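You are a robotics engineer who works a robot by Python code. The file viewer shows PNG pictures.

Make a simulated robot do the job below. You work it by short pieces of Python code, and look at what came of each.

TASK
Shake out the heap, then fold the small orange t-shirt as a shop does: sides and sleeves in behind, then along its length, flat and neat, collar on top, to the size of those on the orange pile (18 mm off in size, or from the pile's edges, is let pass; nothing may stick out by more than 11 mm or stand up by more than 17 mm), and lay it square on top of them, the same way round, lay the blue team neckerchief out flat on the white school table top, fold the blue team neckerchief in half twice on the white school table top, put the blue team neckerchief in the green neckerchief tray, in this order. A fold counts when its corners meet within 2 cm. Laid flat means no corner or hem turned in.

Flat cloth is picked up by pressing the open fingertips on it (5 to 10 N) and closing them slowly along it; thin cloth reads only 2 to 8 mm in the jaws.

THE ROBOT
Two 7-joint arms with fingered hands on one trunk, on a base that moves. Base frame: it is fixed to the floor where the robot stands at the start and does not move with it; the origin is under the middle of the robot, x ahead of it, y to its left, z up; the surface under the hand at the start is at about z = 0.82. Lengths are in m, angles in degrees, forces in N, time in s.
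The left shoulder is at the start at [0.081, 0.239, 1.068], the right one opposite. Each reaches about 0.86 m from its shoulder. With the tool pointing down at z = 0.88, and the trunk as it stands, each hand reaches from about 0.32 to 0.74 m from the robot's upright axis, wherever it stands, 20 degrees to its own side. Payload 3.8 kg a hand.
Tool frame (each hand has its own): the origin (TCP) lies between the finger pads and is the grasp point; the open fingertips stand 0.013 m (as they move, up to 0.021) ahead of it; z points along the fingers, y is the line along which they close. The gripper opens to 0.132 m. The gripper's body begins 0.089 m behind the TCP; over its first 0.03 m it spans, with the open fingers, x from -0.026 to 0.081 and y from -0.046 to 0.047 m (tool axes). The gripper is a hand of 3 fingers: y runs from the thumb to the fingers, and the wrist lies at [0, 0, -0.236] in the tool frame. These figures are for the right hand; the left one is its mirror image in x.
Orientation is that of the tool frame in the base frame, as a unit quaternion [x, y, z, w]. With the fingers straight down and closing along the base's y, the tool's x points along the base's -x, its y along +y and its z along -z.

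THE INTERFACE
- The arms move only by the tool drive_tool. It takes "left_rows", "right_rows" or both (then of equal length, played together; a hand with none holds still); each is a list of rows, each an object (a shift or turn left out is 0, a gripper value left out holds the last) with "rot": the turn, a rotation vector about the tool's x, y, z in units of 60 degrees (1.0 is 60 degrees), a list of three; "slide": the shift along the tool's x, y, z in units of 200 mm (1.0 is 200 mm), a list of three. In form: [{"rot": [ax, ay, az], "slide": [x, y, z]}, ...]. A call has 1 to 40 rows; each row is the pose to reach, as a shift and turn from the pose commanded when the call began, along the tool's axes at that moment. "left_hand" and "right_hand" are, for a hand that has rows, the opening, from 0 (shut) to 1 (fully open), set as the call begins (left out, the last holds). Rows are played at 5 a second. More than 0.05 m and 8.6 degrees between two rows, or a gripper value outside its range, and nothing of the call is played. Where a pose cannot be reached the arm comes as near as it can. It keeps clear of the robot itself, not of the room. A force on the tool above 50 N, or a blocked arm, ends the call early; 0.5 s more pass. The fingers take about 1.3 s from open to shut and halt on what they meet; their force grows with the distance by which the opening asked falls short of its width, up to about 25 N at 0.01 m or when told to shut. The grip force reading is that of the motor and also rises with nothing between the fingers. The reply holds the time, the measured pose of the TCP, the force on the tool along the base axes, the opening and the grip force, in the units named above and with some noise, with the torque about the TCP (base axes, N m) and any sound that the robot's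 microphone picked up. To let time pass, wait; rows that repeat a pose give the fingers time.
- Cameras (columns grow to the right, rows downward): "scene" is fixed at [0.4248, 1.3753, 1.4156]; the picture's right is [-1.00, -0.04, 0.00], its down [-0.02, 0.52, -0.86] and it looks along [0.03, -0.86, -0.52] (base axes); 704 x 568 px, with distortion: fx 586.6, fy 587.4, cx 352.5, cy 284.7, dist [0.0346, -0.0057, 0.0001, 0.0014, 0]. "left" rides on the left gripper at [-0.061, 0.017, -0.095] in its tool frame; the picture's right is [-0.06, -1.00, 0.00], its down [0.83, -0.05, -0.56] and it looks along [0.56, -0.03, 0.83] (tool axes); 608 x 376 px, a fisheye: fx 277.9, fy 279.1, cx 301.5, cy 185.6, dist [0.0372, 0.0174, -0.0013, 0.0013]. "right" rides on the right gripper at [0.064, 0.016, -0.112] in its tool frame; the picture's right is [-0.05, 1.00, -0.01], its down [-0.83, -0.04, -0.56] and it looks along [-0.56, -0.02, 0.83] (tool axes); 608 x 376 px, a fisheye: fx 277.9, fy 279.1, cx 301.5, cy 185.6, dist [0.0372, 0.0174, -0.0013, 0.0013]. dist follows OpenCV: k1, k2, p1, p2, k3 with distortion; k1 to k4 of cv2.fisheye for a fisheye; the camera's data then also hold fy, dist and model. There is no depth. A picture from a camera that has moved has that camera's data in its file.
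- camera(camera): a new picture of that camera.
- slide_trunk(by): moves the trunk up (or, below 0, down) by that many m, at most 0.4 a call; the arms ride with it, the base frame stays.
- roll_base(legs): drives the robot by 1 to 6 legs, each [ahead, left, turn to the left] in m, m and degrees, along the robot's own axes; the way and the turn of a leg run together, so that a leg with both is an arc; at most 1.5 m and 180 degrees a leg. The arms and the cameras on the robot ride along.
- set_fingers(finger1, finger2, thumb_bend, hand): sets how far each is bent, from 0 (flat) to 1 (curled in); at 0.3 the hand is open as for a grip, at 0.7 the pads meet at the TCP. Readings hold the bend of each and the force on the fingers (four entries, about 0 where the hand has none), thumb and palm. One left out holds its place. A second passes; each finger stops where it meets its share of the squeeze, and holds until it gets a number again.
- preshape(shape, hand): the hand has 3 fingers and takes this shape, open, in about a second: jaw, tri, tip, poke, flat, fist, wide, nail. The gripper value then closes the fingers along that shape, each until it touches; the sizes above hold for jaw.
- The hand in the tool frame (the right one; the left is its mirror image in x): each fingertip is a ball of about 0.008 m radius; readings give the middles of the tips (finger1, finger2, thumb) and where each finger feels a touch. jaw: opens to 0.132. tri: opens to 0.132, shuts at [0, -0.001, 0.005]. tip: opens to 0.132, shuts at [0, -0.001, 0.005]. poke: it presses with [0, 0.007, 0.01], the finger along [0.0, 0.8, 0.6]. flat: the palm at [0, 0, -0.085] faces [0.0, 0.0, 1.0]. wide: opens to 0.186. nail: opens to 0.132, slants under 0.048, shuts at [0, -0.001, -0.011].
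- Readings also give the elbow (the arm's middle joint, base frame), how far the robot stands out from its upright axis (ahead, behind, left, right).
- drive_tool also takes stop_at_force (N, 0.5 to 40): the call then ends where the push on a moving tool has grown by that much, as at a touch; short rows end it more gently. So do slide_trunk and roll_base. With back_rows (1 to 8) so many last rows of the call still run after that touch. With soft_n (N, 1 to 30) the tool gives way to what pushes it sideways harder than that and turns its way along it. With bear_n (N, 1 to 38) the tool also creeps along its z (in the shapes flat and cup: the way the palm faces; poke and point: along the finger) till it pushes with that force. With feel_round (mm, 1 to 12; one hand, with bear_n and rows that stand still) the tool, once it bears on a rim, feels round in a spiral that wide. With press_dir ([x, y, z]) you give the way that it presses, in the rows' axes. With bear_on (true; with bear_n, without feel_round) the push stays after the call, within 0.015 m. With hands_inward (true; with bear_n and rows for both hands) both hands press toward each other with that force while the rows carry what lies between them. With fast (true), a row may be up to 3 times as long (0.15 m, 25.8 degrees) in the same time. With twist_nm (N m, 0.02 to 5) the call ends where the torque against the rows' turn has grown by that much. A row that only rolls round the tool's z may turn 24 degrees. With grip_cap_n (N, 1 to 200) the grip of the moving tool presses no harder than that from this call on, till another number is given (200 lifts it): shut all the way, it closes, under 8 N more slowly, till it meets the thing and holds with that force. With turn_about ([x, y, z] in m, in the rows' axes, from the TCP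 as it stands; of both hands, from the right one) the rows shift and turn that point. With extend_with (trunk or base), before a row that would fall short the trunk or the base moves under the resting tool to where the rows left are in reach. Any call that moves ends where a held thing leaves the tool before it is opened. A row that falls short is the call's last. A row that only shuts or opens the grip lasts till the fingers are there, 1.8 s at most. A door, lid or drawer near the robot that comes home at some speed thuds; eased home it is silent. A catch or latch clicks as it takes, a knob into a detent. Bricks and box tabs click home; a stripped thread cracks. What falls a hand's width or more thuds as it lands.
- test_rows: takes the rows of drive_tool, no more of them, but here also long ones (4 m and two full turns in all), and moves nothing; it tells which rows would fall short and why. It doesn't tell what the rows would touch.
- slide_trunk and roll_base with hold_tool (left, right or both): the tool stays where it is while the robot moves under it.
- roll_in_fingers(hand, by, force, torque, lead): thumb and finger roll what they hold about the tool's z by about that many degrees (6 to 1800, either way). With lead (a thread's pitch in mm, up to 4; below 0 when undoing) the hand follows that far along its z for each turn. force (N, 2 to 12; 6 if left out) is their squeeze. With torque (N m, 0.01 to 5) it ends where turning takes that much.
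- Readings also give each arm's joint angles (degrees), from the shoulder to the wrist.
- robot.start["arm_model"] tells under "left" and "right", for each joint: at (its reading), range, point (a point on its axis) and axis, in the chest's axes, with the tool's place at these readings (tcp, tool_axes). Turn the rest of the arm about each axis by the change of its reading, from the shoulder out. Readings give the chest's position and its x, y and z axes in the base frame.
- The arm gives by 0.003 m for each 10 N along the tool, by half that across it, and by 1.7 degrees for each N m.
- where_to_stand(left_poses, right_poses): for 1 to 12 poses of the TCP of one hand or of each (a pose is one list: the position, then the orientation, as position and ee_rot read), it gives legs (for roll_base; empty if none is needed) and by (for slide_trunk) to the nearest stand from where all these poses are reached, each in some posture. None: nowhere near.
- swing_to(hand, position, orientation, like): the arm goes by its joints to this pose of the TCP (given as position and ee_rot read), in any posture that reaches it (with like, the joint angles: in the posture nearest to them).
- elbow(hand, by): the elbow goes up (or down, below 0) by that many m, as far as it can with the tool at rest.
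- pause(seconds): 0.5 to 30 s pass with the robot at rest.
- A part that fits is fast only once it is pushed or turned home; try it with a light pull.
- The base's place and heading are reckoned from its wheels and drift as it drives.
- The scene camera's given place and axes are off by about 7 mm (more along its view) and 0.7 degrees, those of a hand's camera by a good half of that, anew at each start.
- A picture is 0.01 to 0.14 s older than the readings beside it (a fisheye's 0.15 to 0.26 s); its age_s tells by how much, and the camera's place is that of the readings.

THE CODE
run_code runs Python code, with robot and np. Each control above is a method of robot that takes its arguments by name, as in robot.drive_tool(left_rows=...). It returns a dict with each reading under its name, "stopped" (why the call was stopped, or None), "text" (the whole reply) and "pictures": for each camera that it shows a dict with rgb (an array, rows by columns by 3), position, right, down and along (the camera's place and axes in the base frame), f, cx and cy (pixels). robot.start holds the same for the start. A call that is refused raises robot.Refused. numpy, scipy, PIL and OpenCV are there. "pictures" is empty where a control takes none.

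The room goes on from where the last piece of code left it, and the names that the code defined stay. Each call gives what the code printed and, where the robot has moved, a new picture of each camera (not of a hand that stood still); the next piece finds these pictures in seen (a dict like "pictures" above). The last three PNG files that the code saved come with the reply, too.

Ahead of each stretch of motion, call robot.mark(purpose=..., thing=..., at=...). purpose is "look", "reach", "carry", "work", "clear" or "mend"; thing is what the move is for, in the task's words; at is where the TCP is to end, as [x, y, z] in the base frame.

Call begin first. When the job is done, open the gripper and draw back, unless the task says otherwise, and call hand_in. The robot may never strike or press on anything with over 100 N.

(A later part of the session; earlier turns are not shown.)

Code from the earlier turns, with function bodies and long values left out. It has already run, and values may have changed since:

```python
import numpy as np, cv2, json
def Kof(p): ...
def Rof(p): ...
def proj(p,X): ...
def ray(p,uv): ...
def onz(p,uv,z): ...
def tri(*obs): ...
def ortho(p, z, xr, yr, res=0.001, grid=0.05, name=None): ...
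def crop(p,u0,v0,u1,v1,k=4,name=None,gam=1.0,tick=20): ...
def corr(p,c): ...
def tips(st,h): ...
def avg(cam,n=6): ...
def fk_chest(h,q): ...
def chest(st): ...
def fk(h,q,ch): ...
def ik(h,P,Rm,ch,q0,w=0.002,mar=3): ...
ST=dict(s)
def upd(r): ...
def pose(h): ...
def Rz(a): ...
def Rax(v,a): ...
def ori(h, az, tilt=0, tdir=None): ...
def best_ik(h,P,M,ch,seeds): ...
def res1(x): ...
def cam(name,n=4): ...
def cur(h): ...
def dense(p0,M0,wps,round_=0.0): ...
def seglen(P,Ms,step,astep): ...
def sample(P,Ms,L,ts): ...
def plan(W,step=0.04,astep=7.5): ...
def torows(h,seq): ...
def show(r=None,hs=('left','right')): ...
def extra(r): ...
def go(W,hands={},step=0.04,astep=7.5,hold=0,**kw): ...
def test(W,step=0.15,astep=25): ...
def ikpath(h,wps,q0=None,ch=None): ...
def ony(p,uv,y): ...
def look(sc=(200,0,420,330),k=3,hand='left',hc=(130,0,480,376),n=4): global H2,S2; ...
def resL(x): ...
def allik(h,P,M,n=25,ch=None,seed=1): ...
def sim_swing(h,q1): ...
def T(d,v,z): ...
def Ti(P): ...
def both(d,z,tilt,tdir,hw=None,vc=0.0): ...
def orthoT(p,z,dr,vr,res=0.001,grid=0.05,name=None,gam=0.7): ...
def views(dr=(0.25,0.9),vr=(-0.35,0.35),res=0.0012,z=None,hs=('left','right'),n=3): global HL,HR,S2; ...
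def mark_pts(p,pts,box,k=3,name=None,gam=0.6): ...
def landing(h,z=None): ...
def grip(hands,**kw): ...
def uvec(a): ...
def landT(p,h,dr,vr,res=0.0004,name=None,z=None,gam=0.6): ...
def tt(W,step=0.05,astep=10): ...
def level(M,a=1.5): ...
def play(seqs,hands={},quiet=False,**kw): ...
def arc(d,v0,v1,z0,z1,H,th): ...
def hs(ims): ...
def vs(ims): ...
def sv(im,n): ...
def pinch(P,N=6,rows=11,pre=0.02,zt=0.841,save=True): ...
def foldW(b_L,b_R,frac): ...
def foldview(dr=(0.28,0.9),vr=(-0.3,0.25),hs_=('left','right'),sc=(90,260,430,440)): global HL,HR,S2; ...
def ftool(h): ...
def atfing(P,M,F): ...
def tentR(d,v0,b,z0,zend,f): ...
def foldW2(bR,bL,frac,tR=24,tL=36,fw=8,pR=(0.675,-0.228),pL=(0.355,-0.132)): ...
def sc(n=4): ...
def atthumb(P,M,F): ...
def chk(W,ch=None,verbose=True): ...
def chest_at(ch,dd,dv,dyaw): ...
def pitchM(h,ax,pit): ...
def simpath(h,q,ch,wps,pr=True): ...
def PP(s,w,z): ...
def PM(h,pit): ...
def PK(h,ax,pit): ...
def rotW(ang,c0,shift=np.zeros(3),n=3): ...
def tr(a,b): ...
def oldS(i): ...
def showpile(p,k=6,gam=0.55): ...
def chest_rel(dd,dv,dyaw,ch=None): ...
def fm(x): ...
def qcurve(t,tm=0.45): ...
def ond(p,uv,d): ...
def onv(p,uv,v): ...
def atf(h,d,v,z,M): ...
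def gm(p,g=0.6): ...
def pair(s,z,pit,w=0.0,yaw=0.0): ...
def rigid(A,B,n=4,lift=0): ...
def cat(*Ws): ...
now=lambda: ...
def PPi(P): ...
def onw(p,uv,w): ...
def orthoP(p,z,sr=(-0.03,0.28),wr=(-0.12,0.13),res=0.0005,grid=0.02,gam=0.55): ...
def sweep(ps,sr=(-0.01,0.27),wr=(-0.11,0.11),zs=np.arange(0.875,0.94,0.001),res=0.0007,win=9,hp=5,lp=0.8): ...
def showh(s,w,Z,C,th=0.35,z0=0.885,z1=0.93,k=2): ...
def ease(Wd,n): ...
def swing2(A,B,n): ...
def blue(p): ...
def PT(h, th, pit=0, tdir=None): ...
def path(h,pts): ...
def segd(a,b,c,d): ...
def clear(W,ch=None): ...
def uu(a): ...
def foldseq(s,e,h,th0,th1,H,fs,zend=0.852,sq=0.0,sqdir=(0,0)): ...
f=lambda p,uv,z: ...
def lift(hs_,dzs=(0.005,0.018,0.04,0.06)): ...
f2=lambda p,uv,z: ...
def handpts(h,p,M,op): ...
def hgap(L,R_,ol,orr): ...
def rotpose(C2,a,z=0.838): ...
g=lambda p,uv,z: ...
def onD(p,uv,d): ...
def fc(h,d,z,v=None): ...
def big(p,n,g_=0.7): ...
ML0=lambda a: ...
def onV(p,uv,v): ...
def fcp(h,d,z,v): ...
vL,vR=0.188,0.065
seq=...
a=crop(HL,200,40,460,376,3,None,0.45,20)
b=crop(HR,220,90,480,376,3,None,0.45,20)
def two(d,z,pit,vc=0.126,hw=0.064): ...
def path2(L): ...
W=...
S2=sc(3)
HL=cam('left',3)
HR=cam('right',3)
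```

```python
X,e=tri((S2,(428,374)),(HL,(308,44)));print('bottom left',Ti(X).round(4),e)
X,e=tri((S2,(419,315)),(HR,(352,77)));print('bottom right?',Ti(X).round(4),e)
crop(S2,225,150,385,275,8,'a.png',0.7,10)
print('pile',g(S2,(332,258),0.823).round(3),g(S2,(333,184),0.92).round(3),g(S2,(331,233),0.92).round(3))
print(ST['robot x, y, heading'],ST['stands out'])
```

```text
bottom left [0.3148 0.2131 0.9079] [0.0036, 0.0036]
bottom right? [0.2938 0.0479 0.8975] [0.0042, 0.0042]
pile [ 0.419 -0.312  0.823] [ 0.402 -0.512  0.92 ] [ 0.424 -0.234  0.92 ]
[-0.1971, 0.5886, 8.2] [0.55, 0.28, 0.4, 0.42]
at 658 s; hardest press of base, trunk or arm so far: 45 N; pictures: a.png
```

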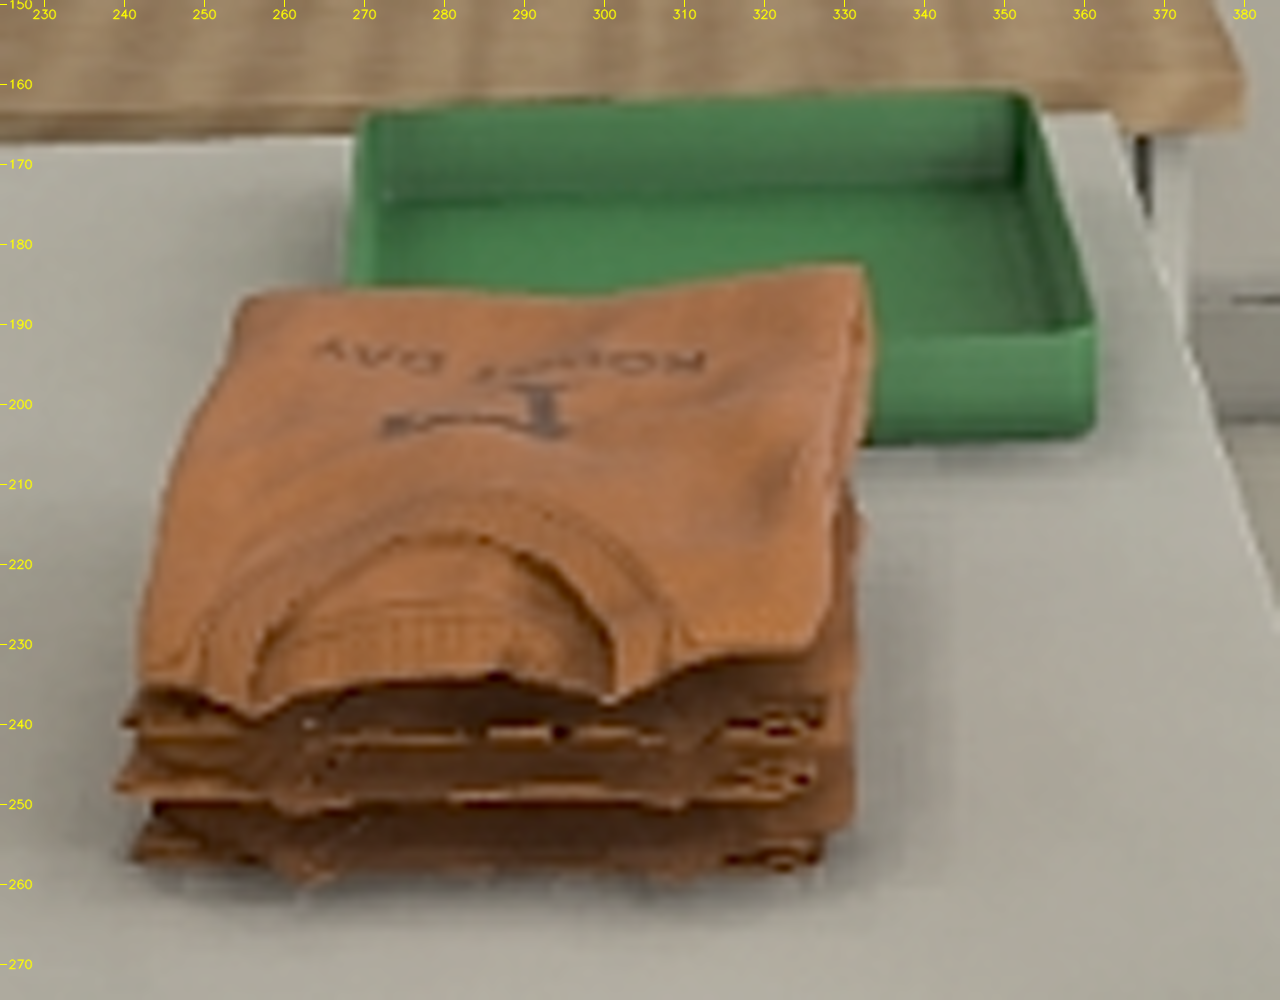

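```python
b0=g(S2,(360.5,204),0.823);print('bottom near corner',b0.round(3))
for z_ in (0.86,0.865,0.87): print(z_,[g(S2,uv,z_).round(3).tolist() for uv in ((361.3,190.3),(353,160.8),(270,163.7))])
print('floor far',[g(S2,uv,0.826).round(3).tolist() for uv in ((351,172.5),(272,175))])
x,y,hd=ST['robot x, y, heading']; print('base T',Ti(np.array([x,y,0])))
tgt=T(-0.17,-0.722,0)[:2]; dlt=tgt-np.array([x,y])
hm=np.radians(hd-0.6); print(dlt@[np.cos(hm),np.sin(hm)],dlt@[-np.sin(hm),np.cos(hm)])
```

```text
bottom near corner [ 0.324 -0.616  0.823]
0.86 [[0.322, -0.62, 0.86], [0.321, -0.864, 0.86], [0.568, -0.861, 0.86]]
0.865 [[0.323, -0.607, 0.865], [0.322, -0.849, 0.865], [0.567, -0.846, 0.865]]
0.87 [[0.325, -0.594, 0.87], [0.324, -0.834, 0.87], [0.566, -0.831, 0.87]]
floor far [[0.328, -0.858, 0.826], [0.564, -0.859, 0.826]]
base T [-0.2363  0.1261  0.    ]
0.05740394056400714 -0.8487842589876414
at 658 s; hardest press of base, trunk or arm so far: 45 N; pictures: none, as the robot has not moved
```

```python
robot.mark(purpose='carry',thing='blue team neckerchief',at=list(T(0.327,-0.738,1.045)))
r=upd(robot.roll_base(legs=[[0.037,-0.865,0]]))
print(r['stopped'],ST['robot x, y, heading'])
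for h in ('left','right'): print(h,Ti(pose(h)[0]).round(4),ST[h+'_finger_force'],ST[h+'_ft_force'])
S2=sc(4); HL=cam('left',3); HR=cam('right',3)
big(HL,'b.png',0.6);big(HR,'c.png',0.6)
crop(S2,240,70,420,230,6,'a.png',0.7,10);
```

```text
None [-0.0537, -0.2635, 7.9]
left [ 0.3144 -0.6712  1.0457] 15.0 [0.0, -2.7, 0.4]
right [ 0.3123 -0.7979  1.0459] 15.0 [0.5, 3.1, 0.1]
at 667 s; hardest press of base, trunk or arm so far: 45 N; pictures: scene, right, left, b.png, c.png, a.png
```

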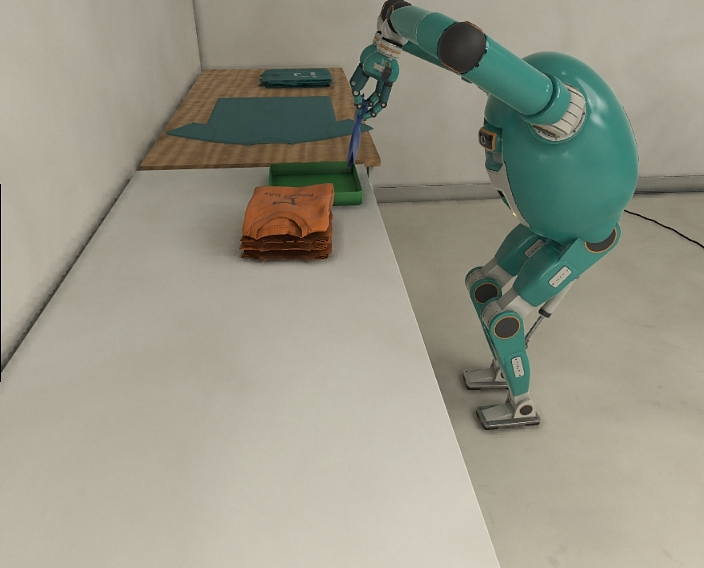

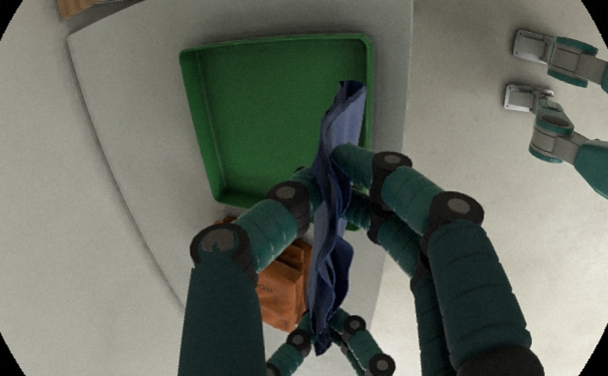

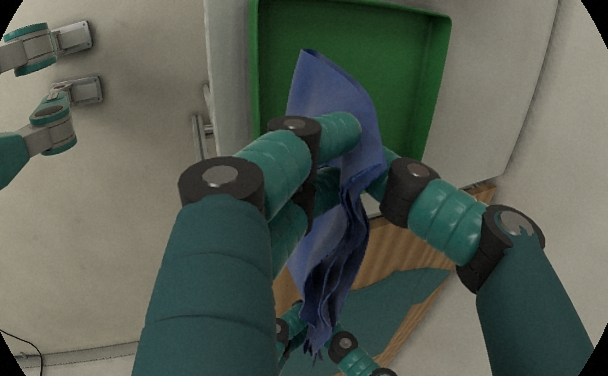

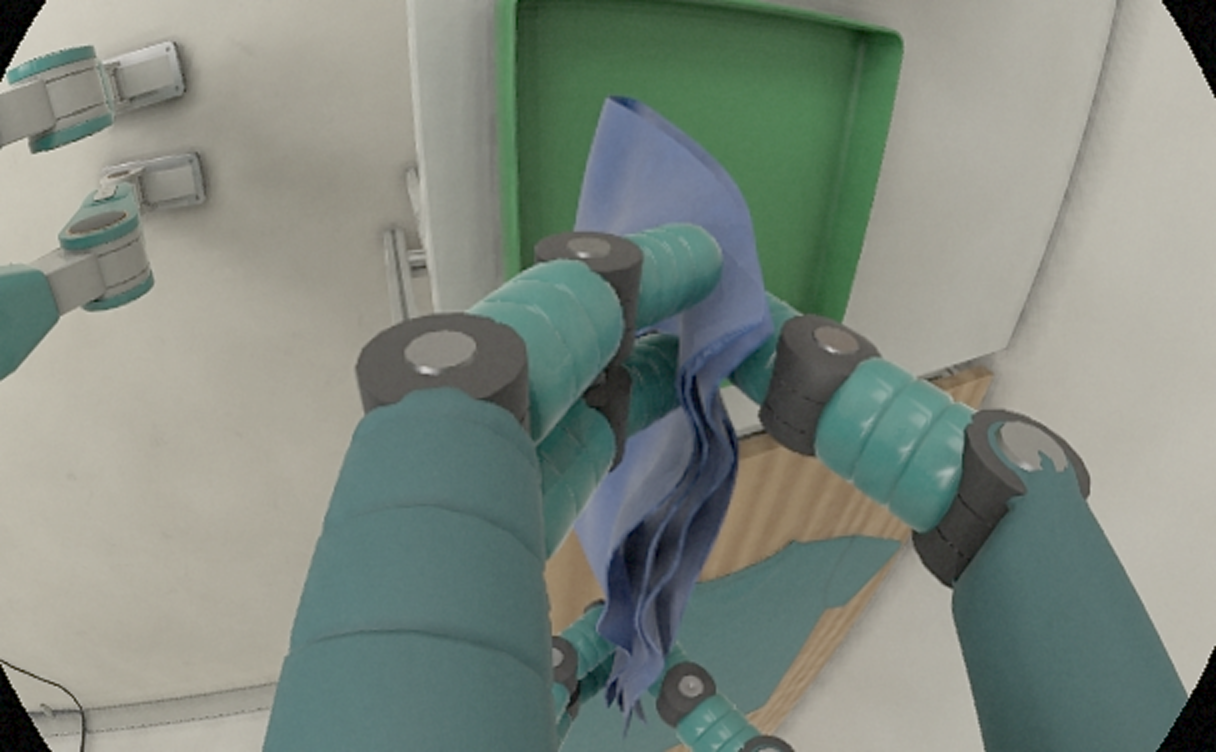

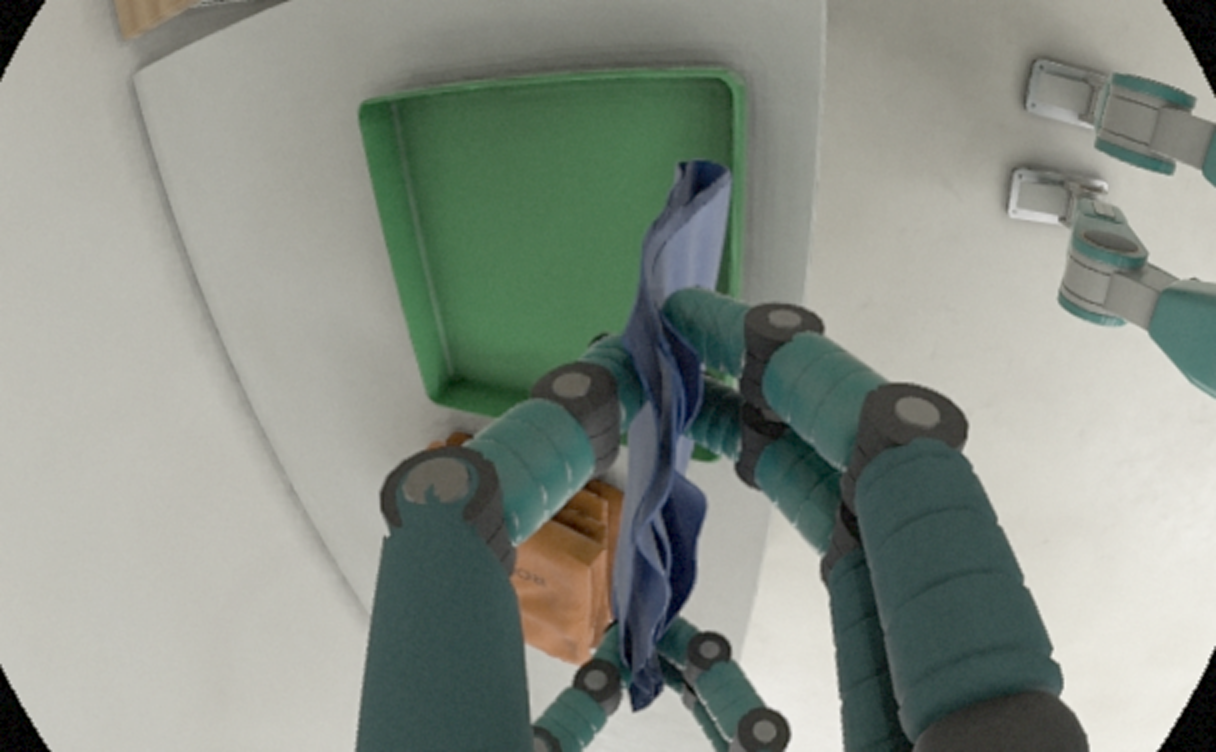

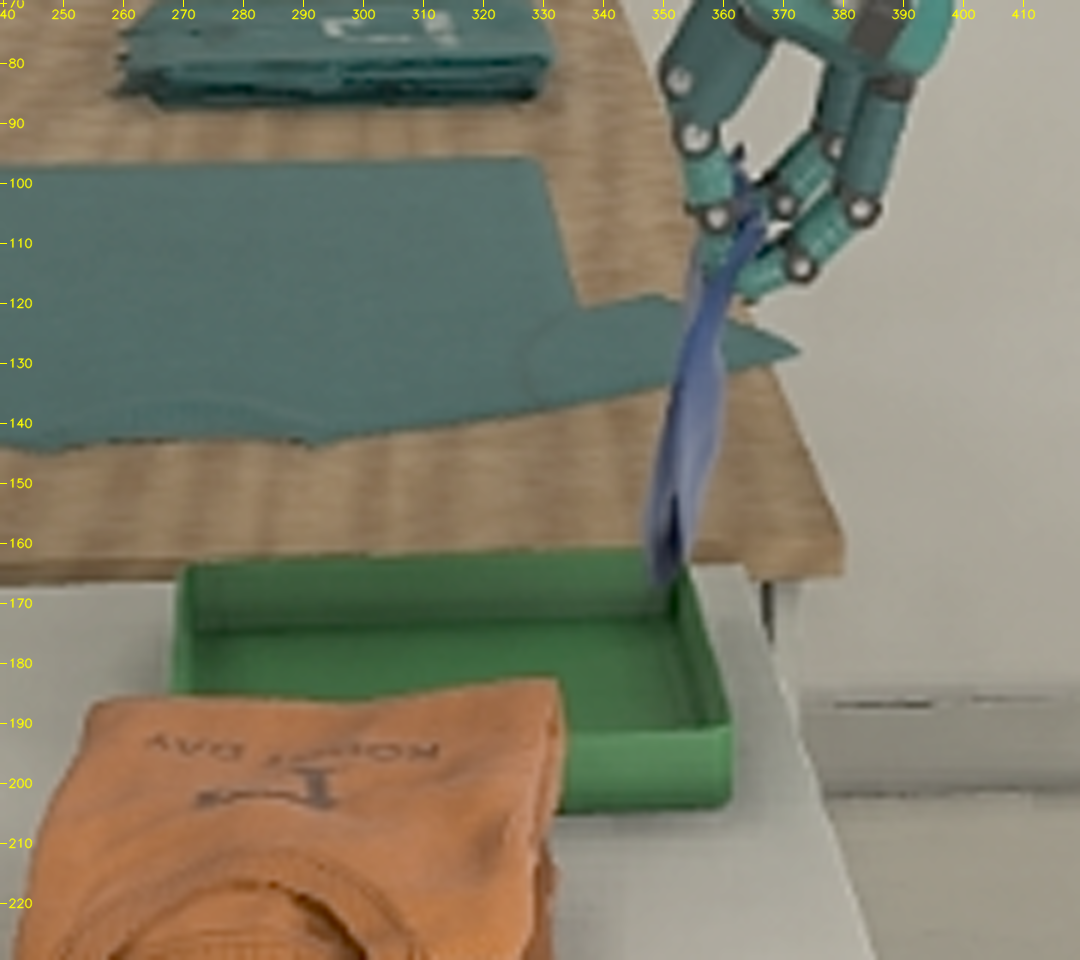

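```python
oa=orthoT(HL,0.861,(0.26,0.62),(-0.90,-0.56),0.0005,0.02,gam=0.6); ob=orthoT(HR,0.861,(0.26,0.62),(-0.90,-0.56),0.0005,0.02,gam=0.6)
sv(hs([oa,ob]),'a.png')
X,e=tri((HL,(450,18)),(HR,(216,201)));print('far-left rim',Ti(X).round(4),e)
print('floor R',[g(HR,uv,0.826).round(3).tolist() for uv in ((202,52),(226,187),(362,42))])
print('floor L',[g(HL,uv,0.826).round(3).tolist() for uv in ((428,22),(404,145),(262,60))])
X,e=tri((S2,(350,167)),(HL,(307,49)));print('bottom left',Ti(X).round(4),e)
print('bottom',g(HL,(303,49),0.90).round(3),g(HL,(316,51),0.90).round(3),g(HR,(341,81),0.90).round(3),g(HR,(364,84),0.90).round(3))
```

```text
far-left rim [ 0.5621 -0.5985  0.8603] [0.0003, 0.0003]
floor R [[0.557, -0.836, 0.826], [0.563, -0.605, 0.826], [0.334, -0.841, 0.826]]
floor L [[0.558, -0.608, 0.826], [0.558, -0.795, 0.826], [0.336, -0.666, 0.826]]
bottom left [ 0.3491 -0.6448  0.9157] [0.0003, 0.0003]
bottom [ 0.352 -0.647  0.9  ] [ 0.364 -0.648  0.9  ] [ 0.34  -0.812  0.9  ] [ 0.319 -0.811  0.9  ]
at 667 s; hardest press of base, trunk or arm so far: 45 N; pictures: a.png
```

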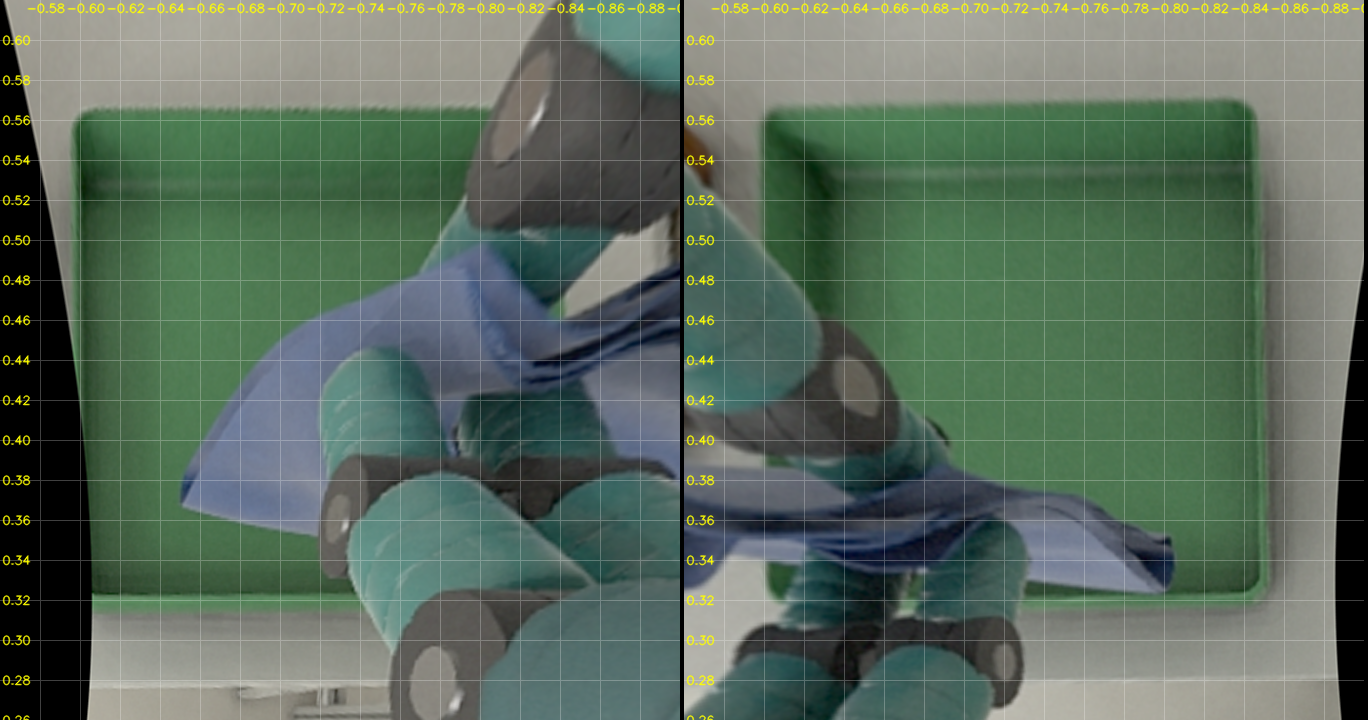

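```python
robot.mark(purpose='carry',thing='blue team neckerchief',at=list(T(0.49,-0.729,0.857)))
r=upd(robot.roll_base(legs=[[0.05,0.003,0]]))
print(r['stopped'],ST['robot x, y, heading'])
for h in ('left','right'): print(h,Ti(pose(h)[0]).round(4),ST[h+'_finger_force'],ST[h+'_ft_force'])
HL=cam('left',2); HR=cam('right',2)
oa=orthoT(HL,0.861,(0.26,0.62),(-0.90,-0.56),0.0005,0.02,gam=0.6); ob=orthoT(HR,0.861,(0.26,0.62),(-0.90,-0.56),0.0005,0.02,gam=0.6)
sv(hs([oa,ob]),'a.png')
tw=lambda d,z,pit: two(d,z,pit,vc=-0.729,hw=0.063)
LAY=[tw(0.352,1.012,10),tw(0.353,0.987,2),tw(0.366,0.971,0),tw(0.39,0.958,-2),tw(0.416,0.939,-5),tw(0.441,0.916,-8),tw(0.464,0.891,-10),tw(0.481,0.870,-10),tw(0.489,0.857,-10)]
print(chk(path2(LAY)))
```

```text
None [-0.0077, -0.2485, 7.9]
left [ 0.3646 -0.6679  1.0449] 14.8 [0.5, -1.8, 0.1]
right [ 0.3623 -0.794   1.0452] 15.3 [1.2, 2.5, 0.0]
left ok margins [32. 46. 60. 27. 88. 19. 96.] q4max 102 |q6|min 89 elbow zmin 1.095 err 0.0 end [121.  23. -87.  29. -72.  96.  31.]
right ok margins [44. 50. 74. 34. 63. 13. 27.] q4max 104 |q6|min 100 elbow zmin 1.083 err 0.0 end [ 117.   27.  -73.   36.   95. -100. -145.]
True
at 669 s; hardest press of base, trunk or arm so far: 45 N; pictures: scene, right, left, a.png
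```

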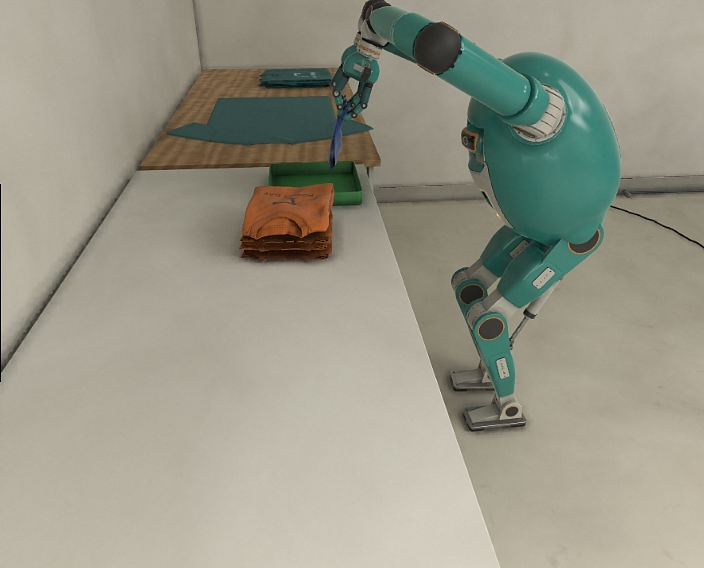

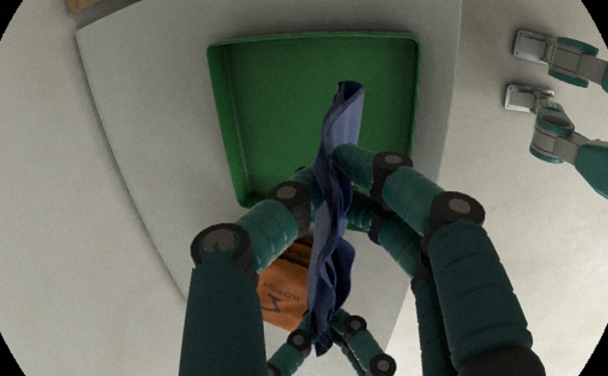

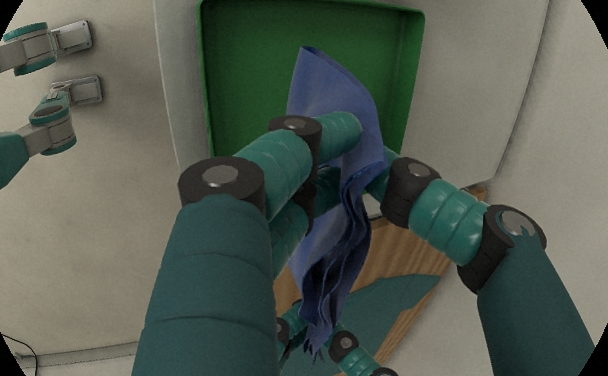

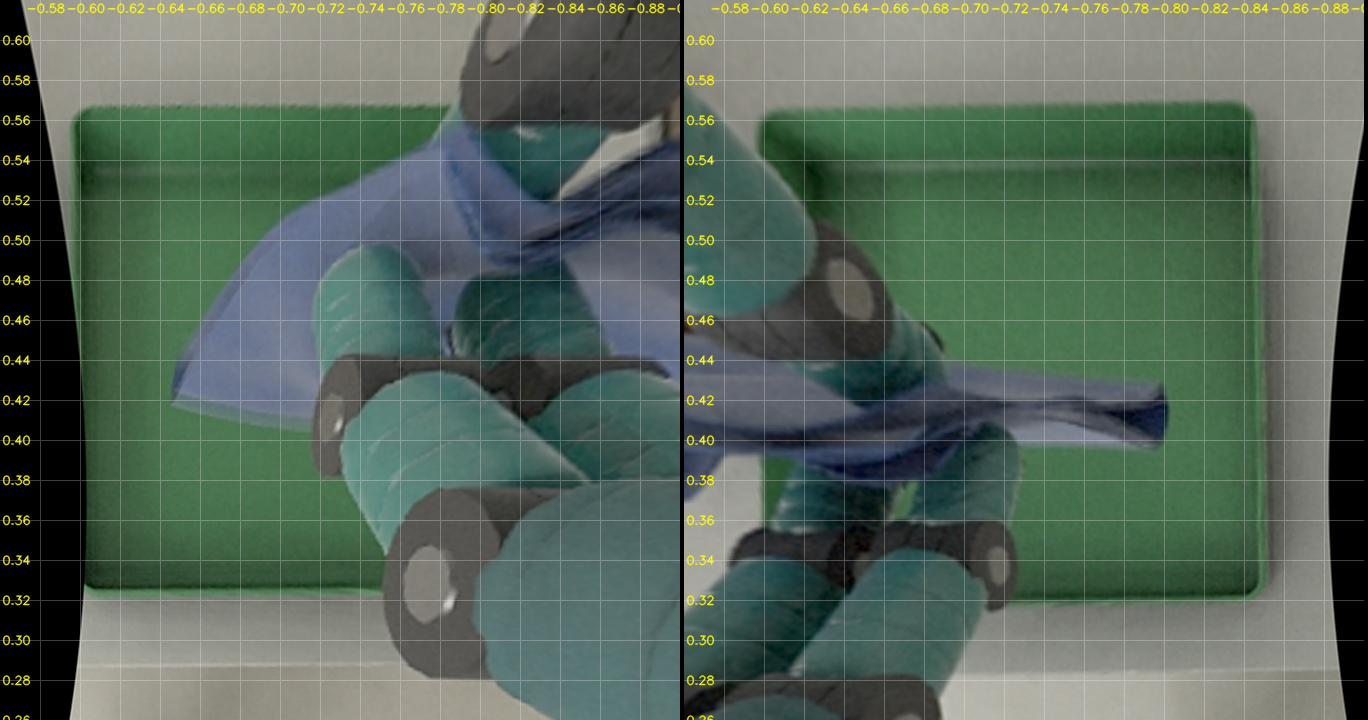

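```python
LAY=[tw(0.359,1.014,12),tw(0.358,0.989,4),tw(0.369,0.972,1),tw(0.391,0.958,-2),tw(0.416,0.939,-5),tw(0.441,0.916,-8),tw(0.464,0.891,-10),tw(0.481,0.870,-10),tw(0.489,0.857,-10)]
r=go(path2(LAY[:5]),step=0.012,astep=3.5)
print(r['stopped'])
S2=sc(4); HL=cam('left',3); HR=cam('right',3)
big(HL,'b.png',0.55);big(HR,'c.png',0.55)
crop(S2,260,100,400,220,8,'a.png',0.7,10);
```

```text
> left joints allow a turn about the tool's z of: [230.0, -120.0]
  > right joints allow a turn about the tool's z of: [300.0, -50.0]
  > hardest press of base, trunk or arm so far: 45 N
  > stops so far: 1
left [ 0.5458 -0.1184  0.9387] z [-0.09 -0.01 -1.  ] y [-0.99 -0.12  0.09] w 0.0 gf 15.5 F [0.2, -3.0, 0.5] q [127.4, 43.2, -84.0, 72.8, -70.5, 93.4, 56.0]
right [ 0.5606 -0.2429  0.9381] z [-0.09 -0.01 -1.  ] y [-0.99 -0.12  0.09] w 0.0 gf 15.2 F [1.3, 3.7, 0.4] q [118.5, 44.1, -68.8, 75.3, 99.4, -101.6, -120.4]
None
at 674 s; hardest press of base, trunk or arm so far: 45 N; pictures: scene, right, left, b.png, c.png, a.png
```

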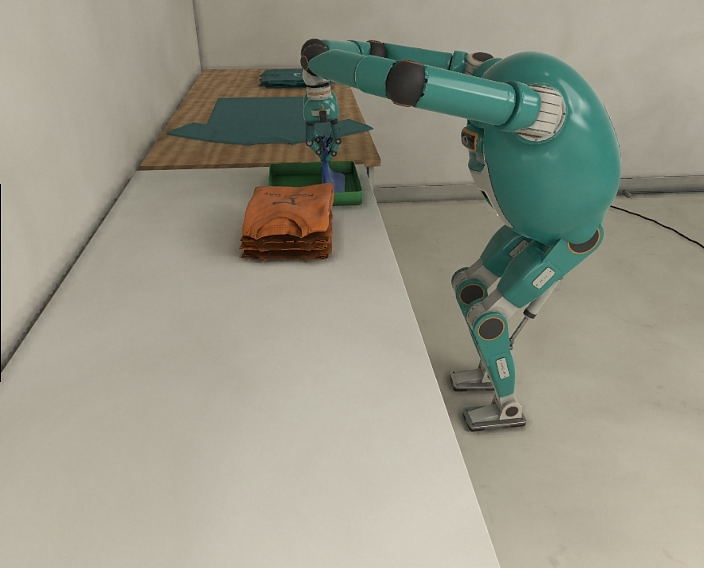

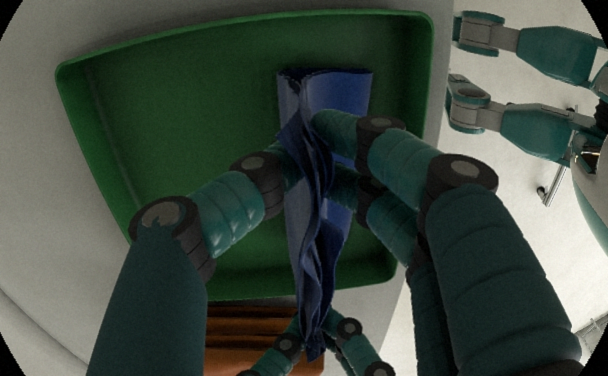

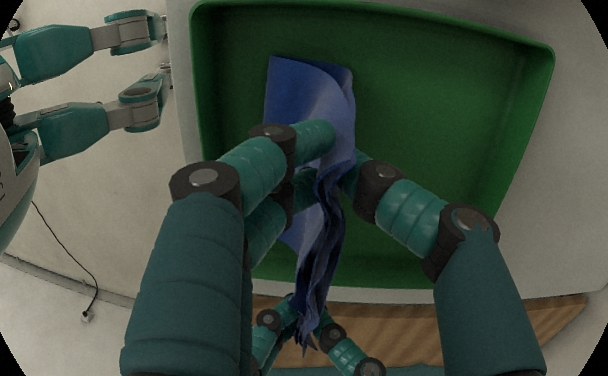

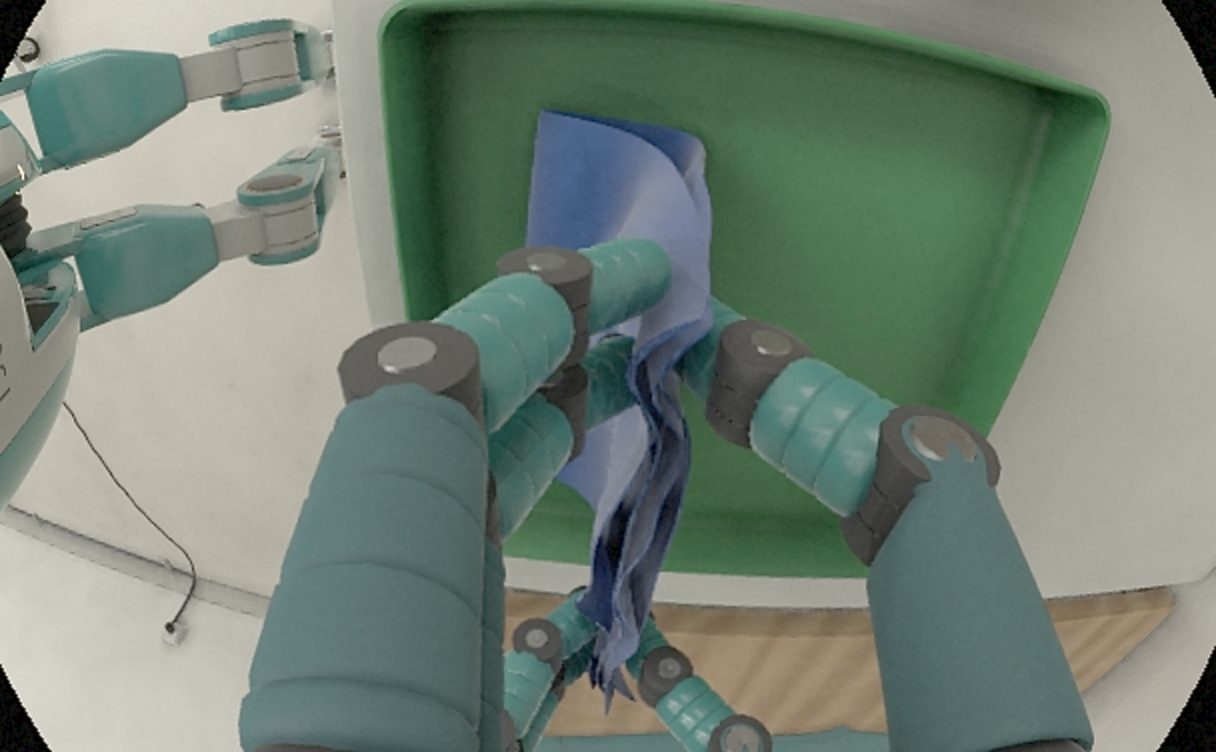

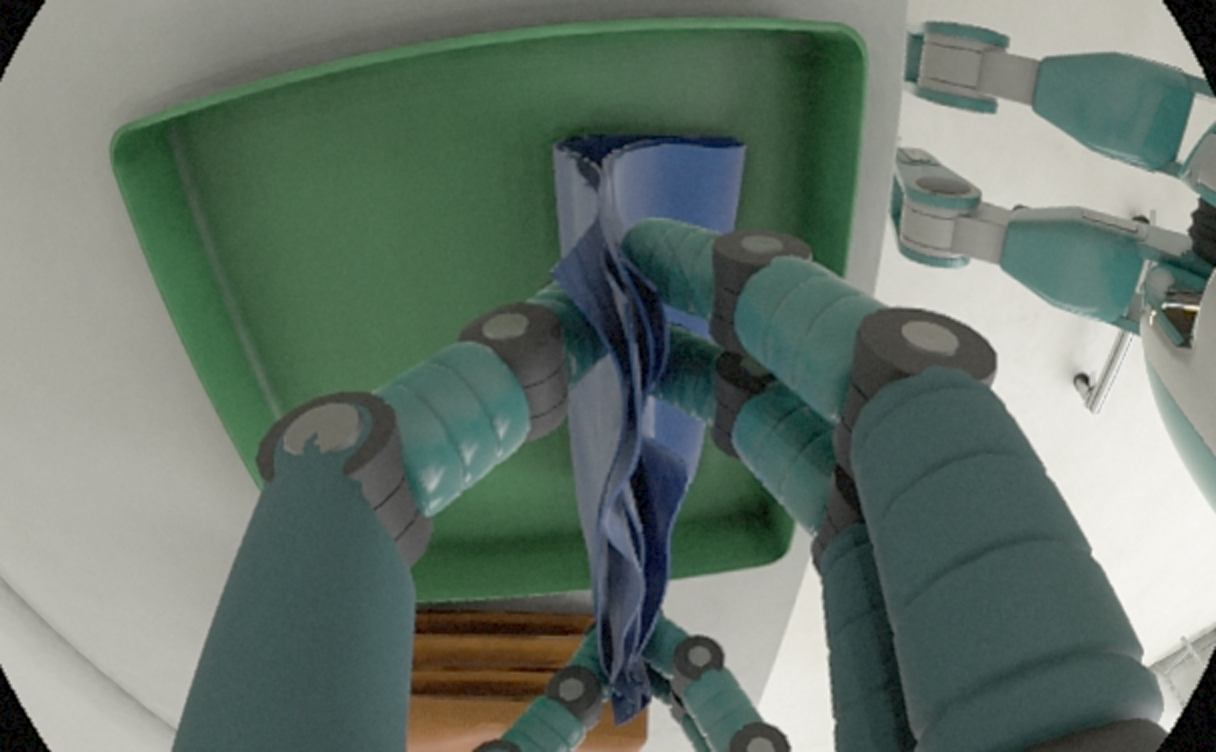

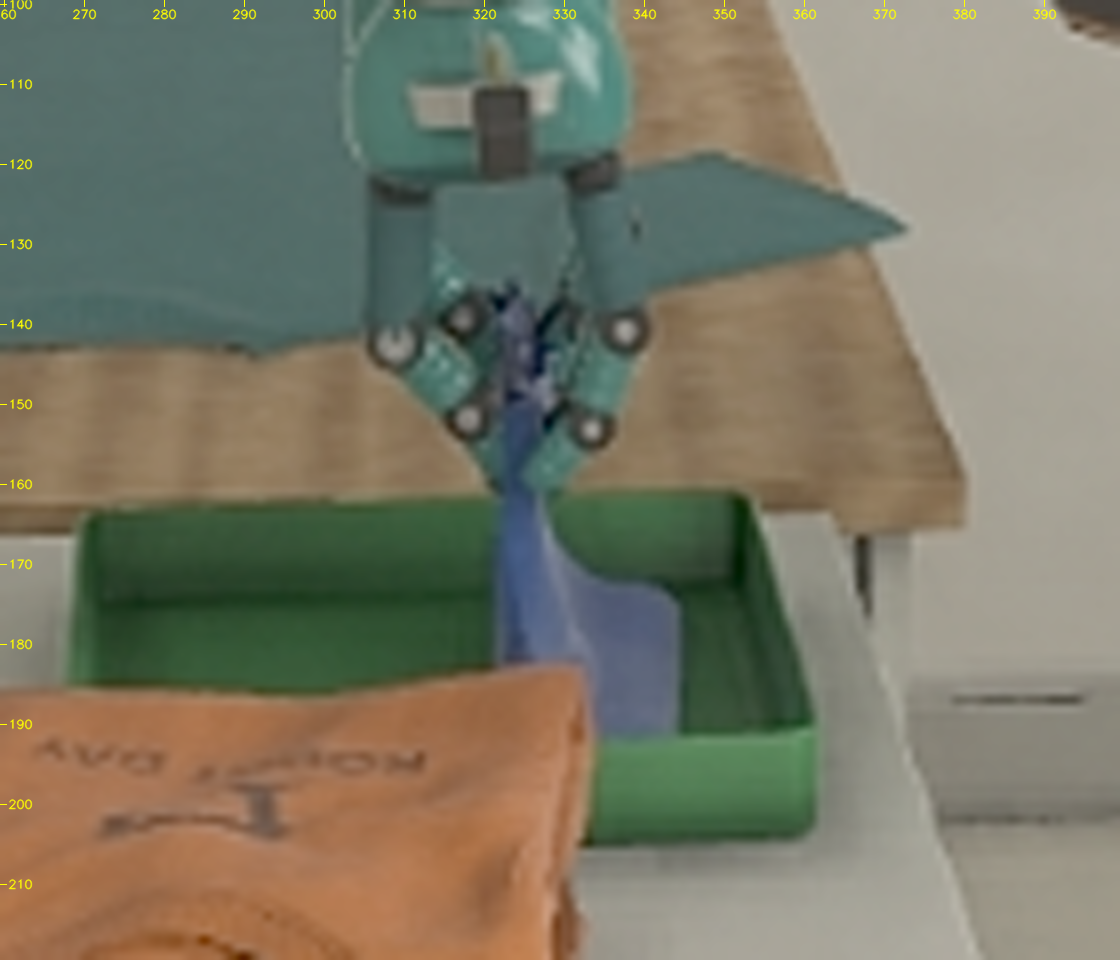

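```python
print('F2',g(HL,(270,56),0.83).round(3),g(HR,(372,73),0.83).round(3),'belly',g(HL,(351,72),0.83).round(3),g(HR,(277,73),0.83).round(3))
LAY2=[tw(0.444,0.917,-8),tw(0.468,0.892,-10),tw(0.485,0.871,-10),tw(0.493,0.859,-10)]
if chk(path2(LAY2)):
    r=go(path2(LAY2),step=0.012,astep=3.5)
    print(r['stopped'])
S2=sc(4); HL=cam('left',3); HR=cam('right',3)
big(HL,'b.png',0.55);big(HR,'c.png',0.55)
print(Ti(HL['position']),Ti(HR['position']))
```

```text
F2 [ 0.37  -0.638  0.83 ] [ 0.349 -0.802  0.83 ] belly [ 0.43  -0.645  0.83 ] [ 0.419 -0.805  0.83 ]
left ok margins [ 45.  42.  60.  19.  91.  17. 125.] q4max 58 |q6|min 96 elbow zmin 1.092 err 0.0 end [121.  19. -87.  21. -73.  98.  27.]
right ok margins [52. 48. 73. 29. 66. 13. 25.] q4max 61 |q6|min 100 elbow zmin 1.085 err 0.0 end [ 117.   25.  -74.   31.   95. -100. -147.]
  > left joints allow a turn about the tool's z of: [200.0, -140.0]
  > right joints allow a turn about the tool's z of: [320.0, -20.0]
  > hardest press of base, trunk or arm so far: 45 N
  > stops so far: 1
left [ 0.6231 -0.1095  0.8601] z [-0.17 -0.02 -0.98] y [-0.98 -0.12  0.17] w 0.0 gf 15.0 F [0.1, -4.1, 0.2] q [121.1, 18.5, -87.0, 20.1, -73.0, 97.8, 26.5]
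right [ 0.6383 -0.2326  0.861 ] z [-0.17 -0.02 -0.98] y [-0.98 -0.12  0.17] w 0.0 gf 15.1 F [1.6, 5.4, 0.8] q [117.0, 24.2, -72.4, 30.1, 93.7, -100.4, -147.7]
None
[ 0.5044 -0.6013  0.9664] [ 0.5125 -0.835   0.9344]
at 676 s; hardest press of base, trunk or arm so far: 45 N; pictures: scene, right, left, b.png, c.png
```

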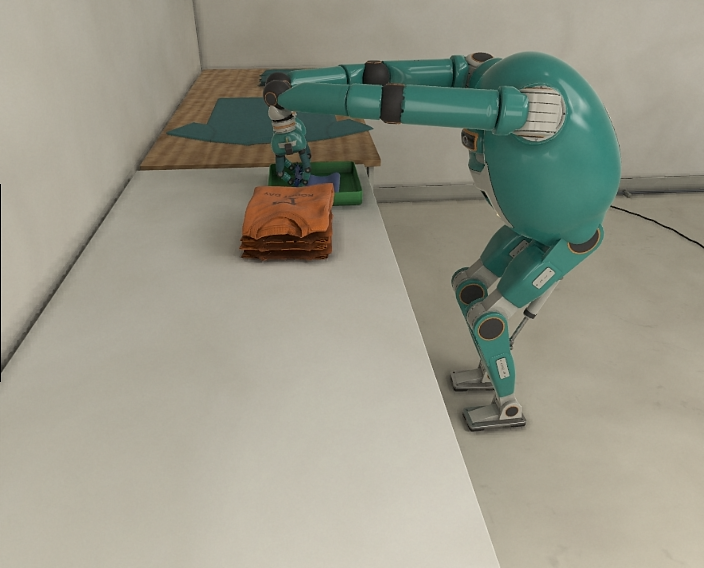

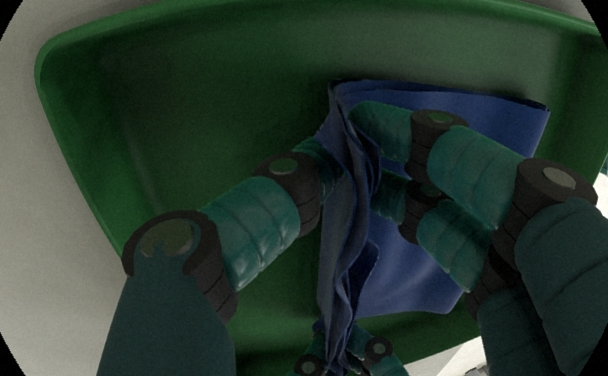

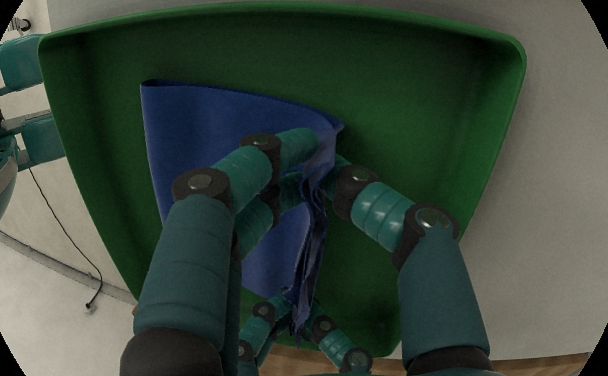

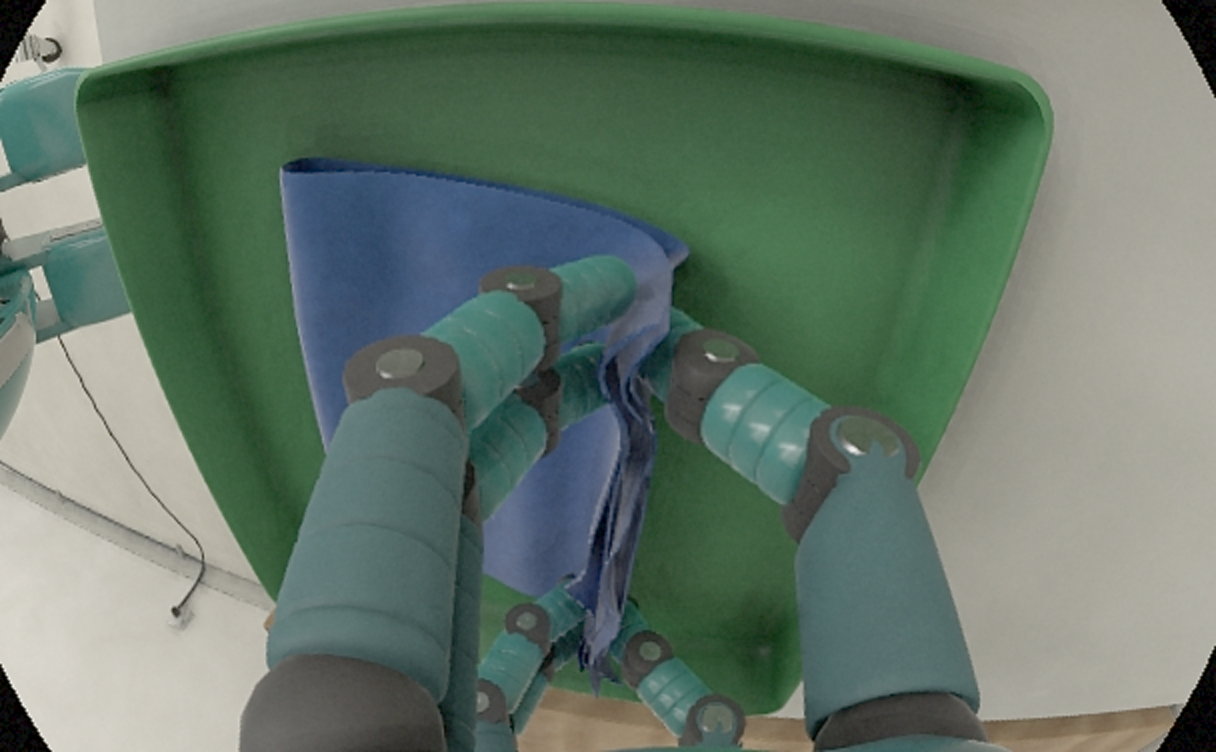

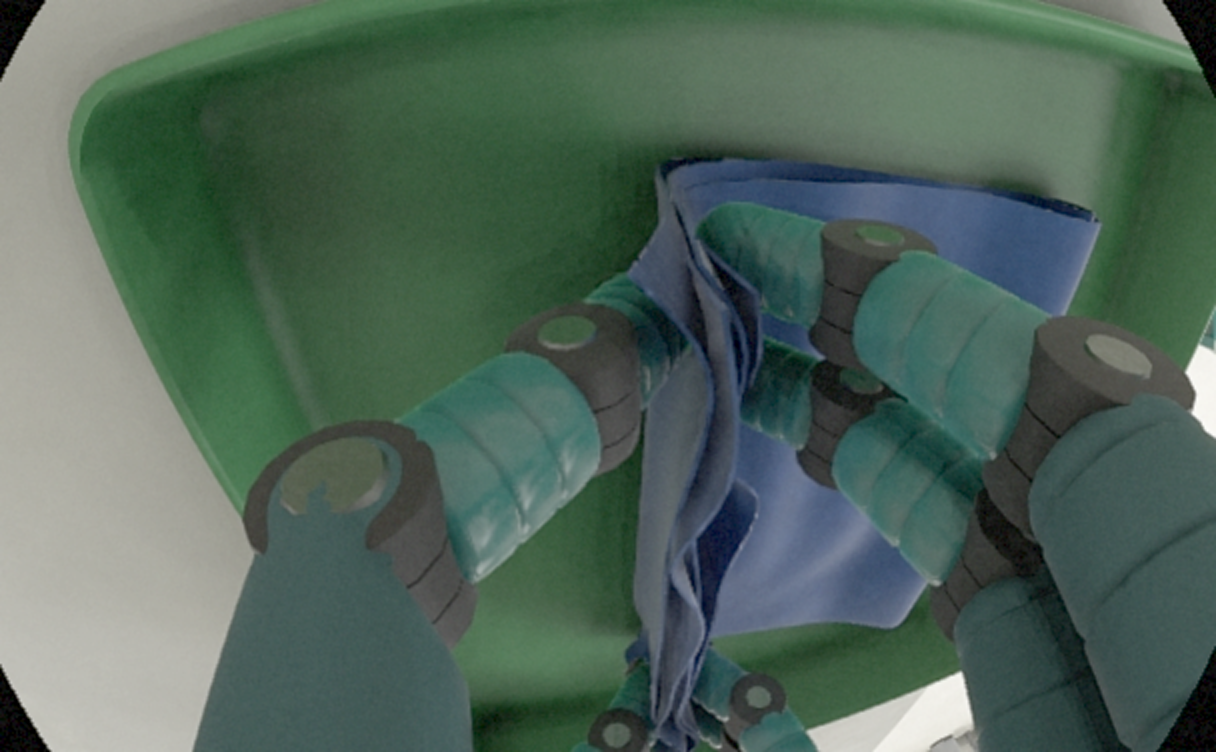

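```python
print('F2',g(HL,(141,85),0.831).round(3),g(HR,(549,110),0.831).round(3))
REL=[tw(0.494,0.859,-10),tw(0.497,0.859,-8),tw(0.502,0.862,-5),tw(0.507,0.870,-3),tw(0.511,0.885,-1),tw(0.508,0.905,1),tw(0.49,0.935,5),tw(0.465,0.955,8)]
Wr=path2(REL)
if chk(Wr):
    robot.mark(purpose='clear',thing='blue team neckerchief',at=list(T(0.465,-0.729,0.955)))
    r=play(Wr,{'left':0.06,'right':0.06},grip_cap_n=200)
    print(r['stopped'])
S2=sc(4); HL=cam('left',4); HR=cam('right',4)
big(HL,'b.png',0.55);big(HR,'c.png',0.55)
```

```text
F2 [ 0.383 -0.637  0.831] [ 0.343 -0.794  0.831]
left ok margins [ 40.  50.  60.  35.  85.  25. 116.] q4max 73 |q6|min 86 elbow zmin 1.110 err 0.0 end [130.  44. -86.  73. -79.  86.  56.]
right ok margins [50. 53. 75. 40. 73. 19. 31.] q4max 75 |q6|min 95 elbow zmin 1.091 err 0.0 end [ 120.   45.  -69.   75.   90.  -96. -122.]
  > left joints allow a turn about the tool's z of: [220.0, -120.0]
  > right joints allow a turn about the tool's z of: [290.0, -50.0]
  > hardest press of base, trunk or arm so far: 45 N
  > stops so far: 1
left [ 0.5955 -0.1104  0.9546] z [ 0.14  0.02 -0.99] y [-0.98 -0.13 -0.14] w 0.0603 gf 0.0 F [0.0, 0.4, -0.1] q [131.1, 44.3, -87.9, 73.4, -77.6, 84.9, 56.5]
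right [ 0.6117 -0.2398  0.9542] z [ 0.14  0.01 -0.99] y [-0.98 -0.11 -0.14] w 0.0601 gf 0.1 F [1.4, 0.7, 0.6] q [121.3, 45.1, -71.0, 75.4, 90.6, -95.0, -121.3]
None
at 678 s; hardest press of base, trunk or arm so far: 45 N; pictures: scene, right, left, b.png, c.png
```

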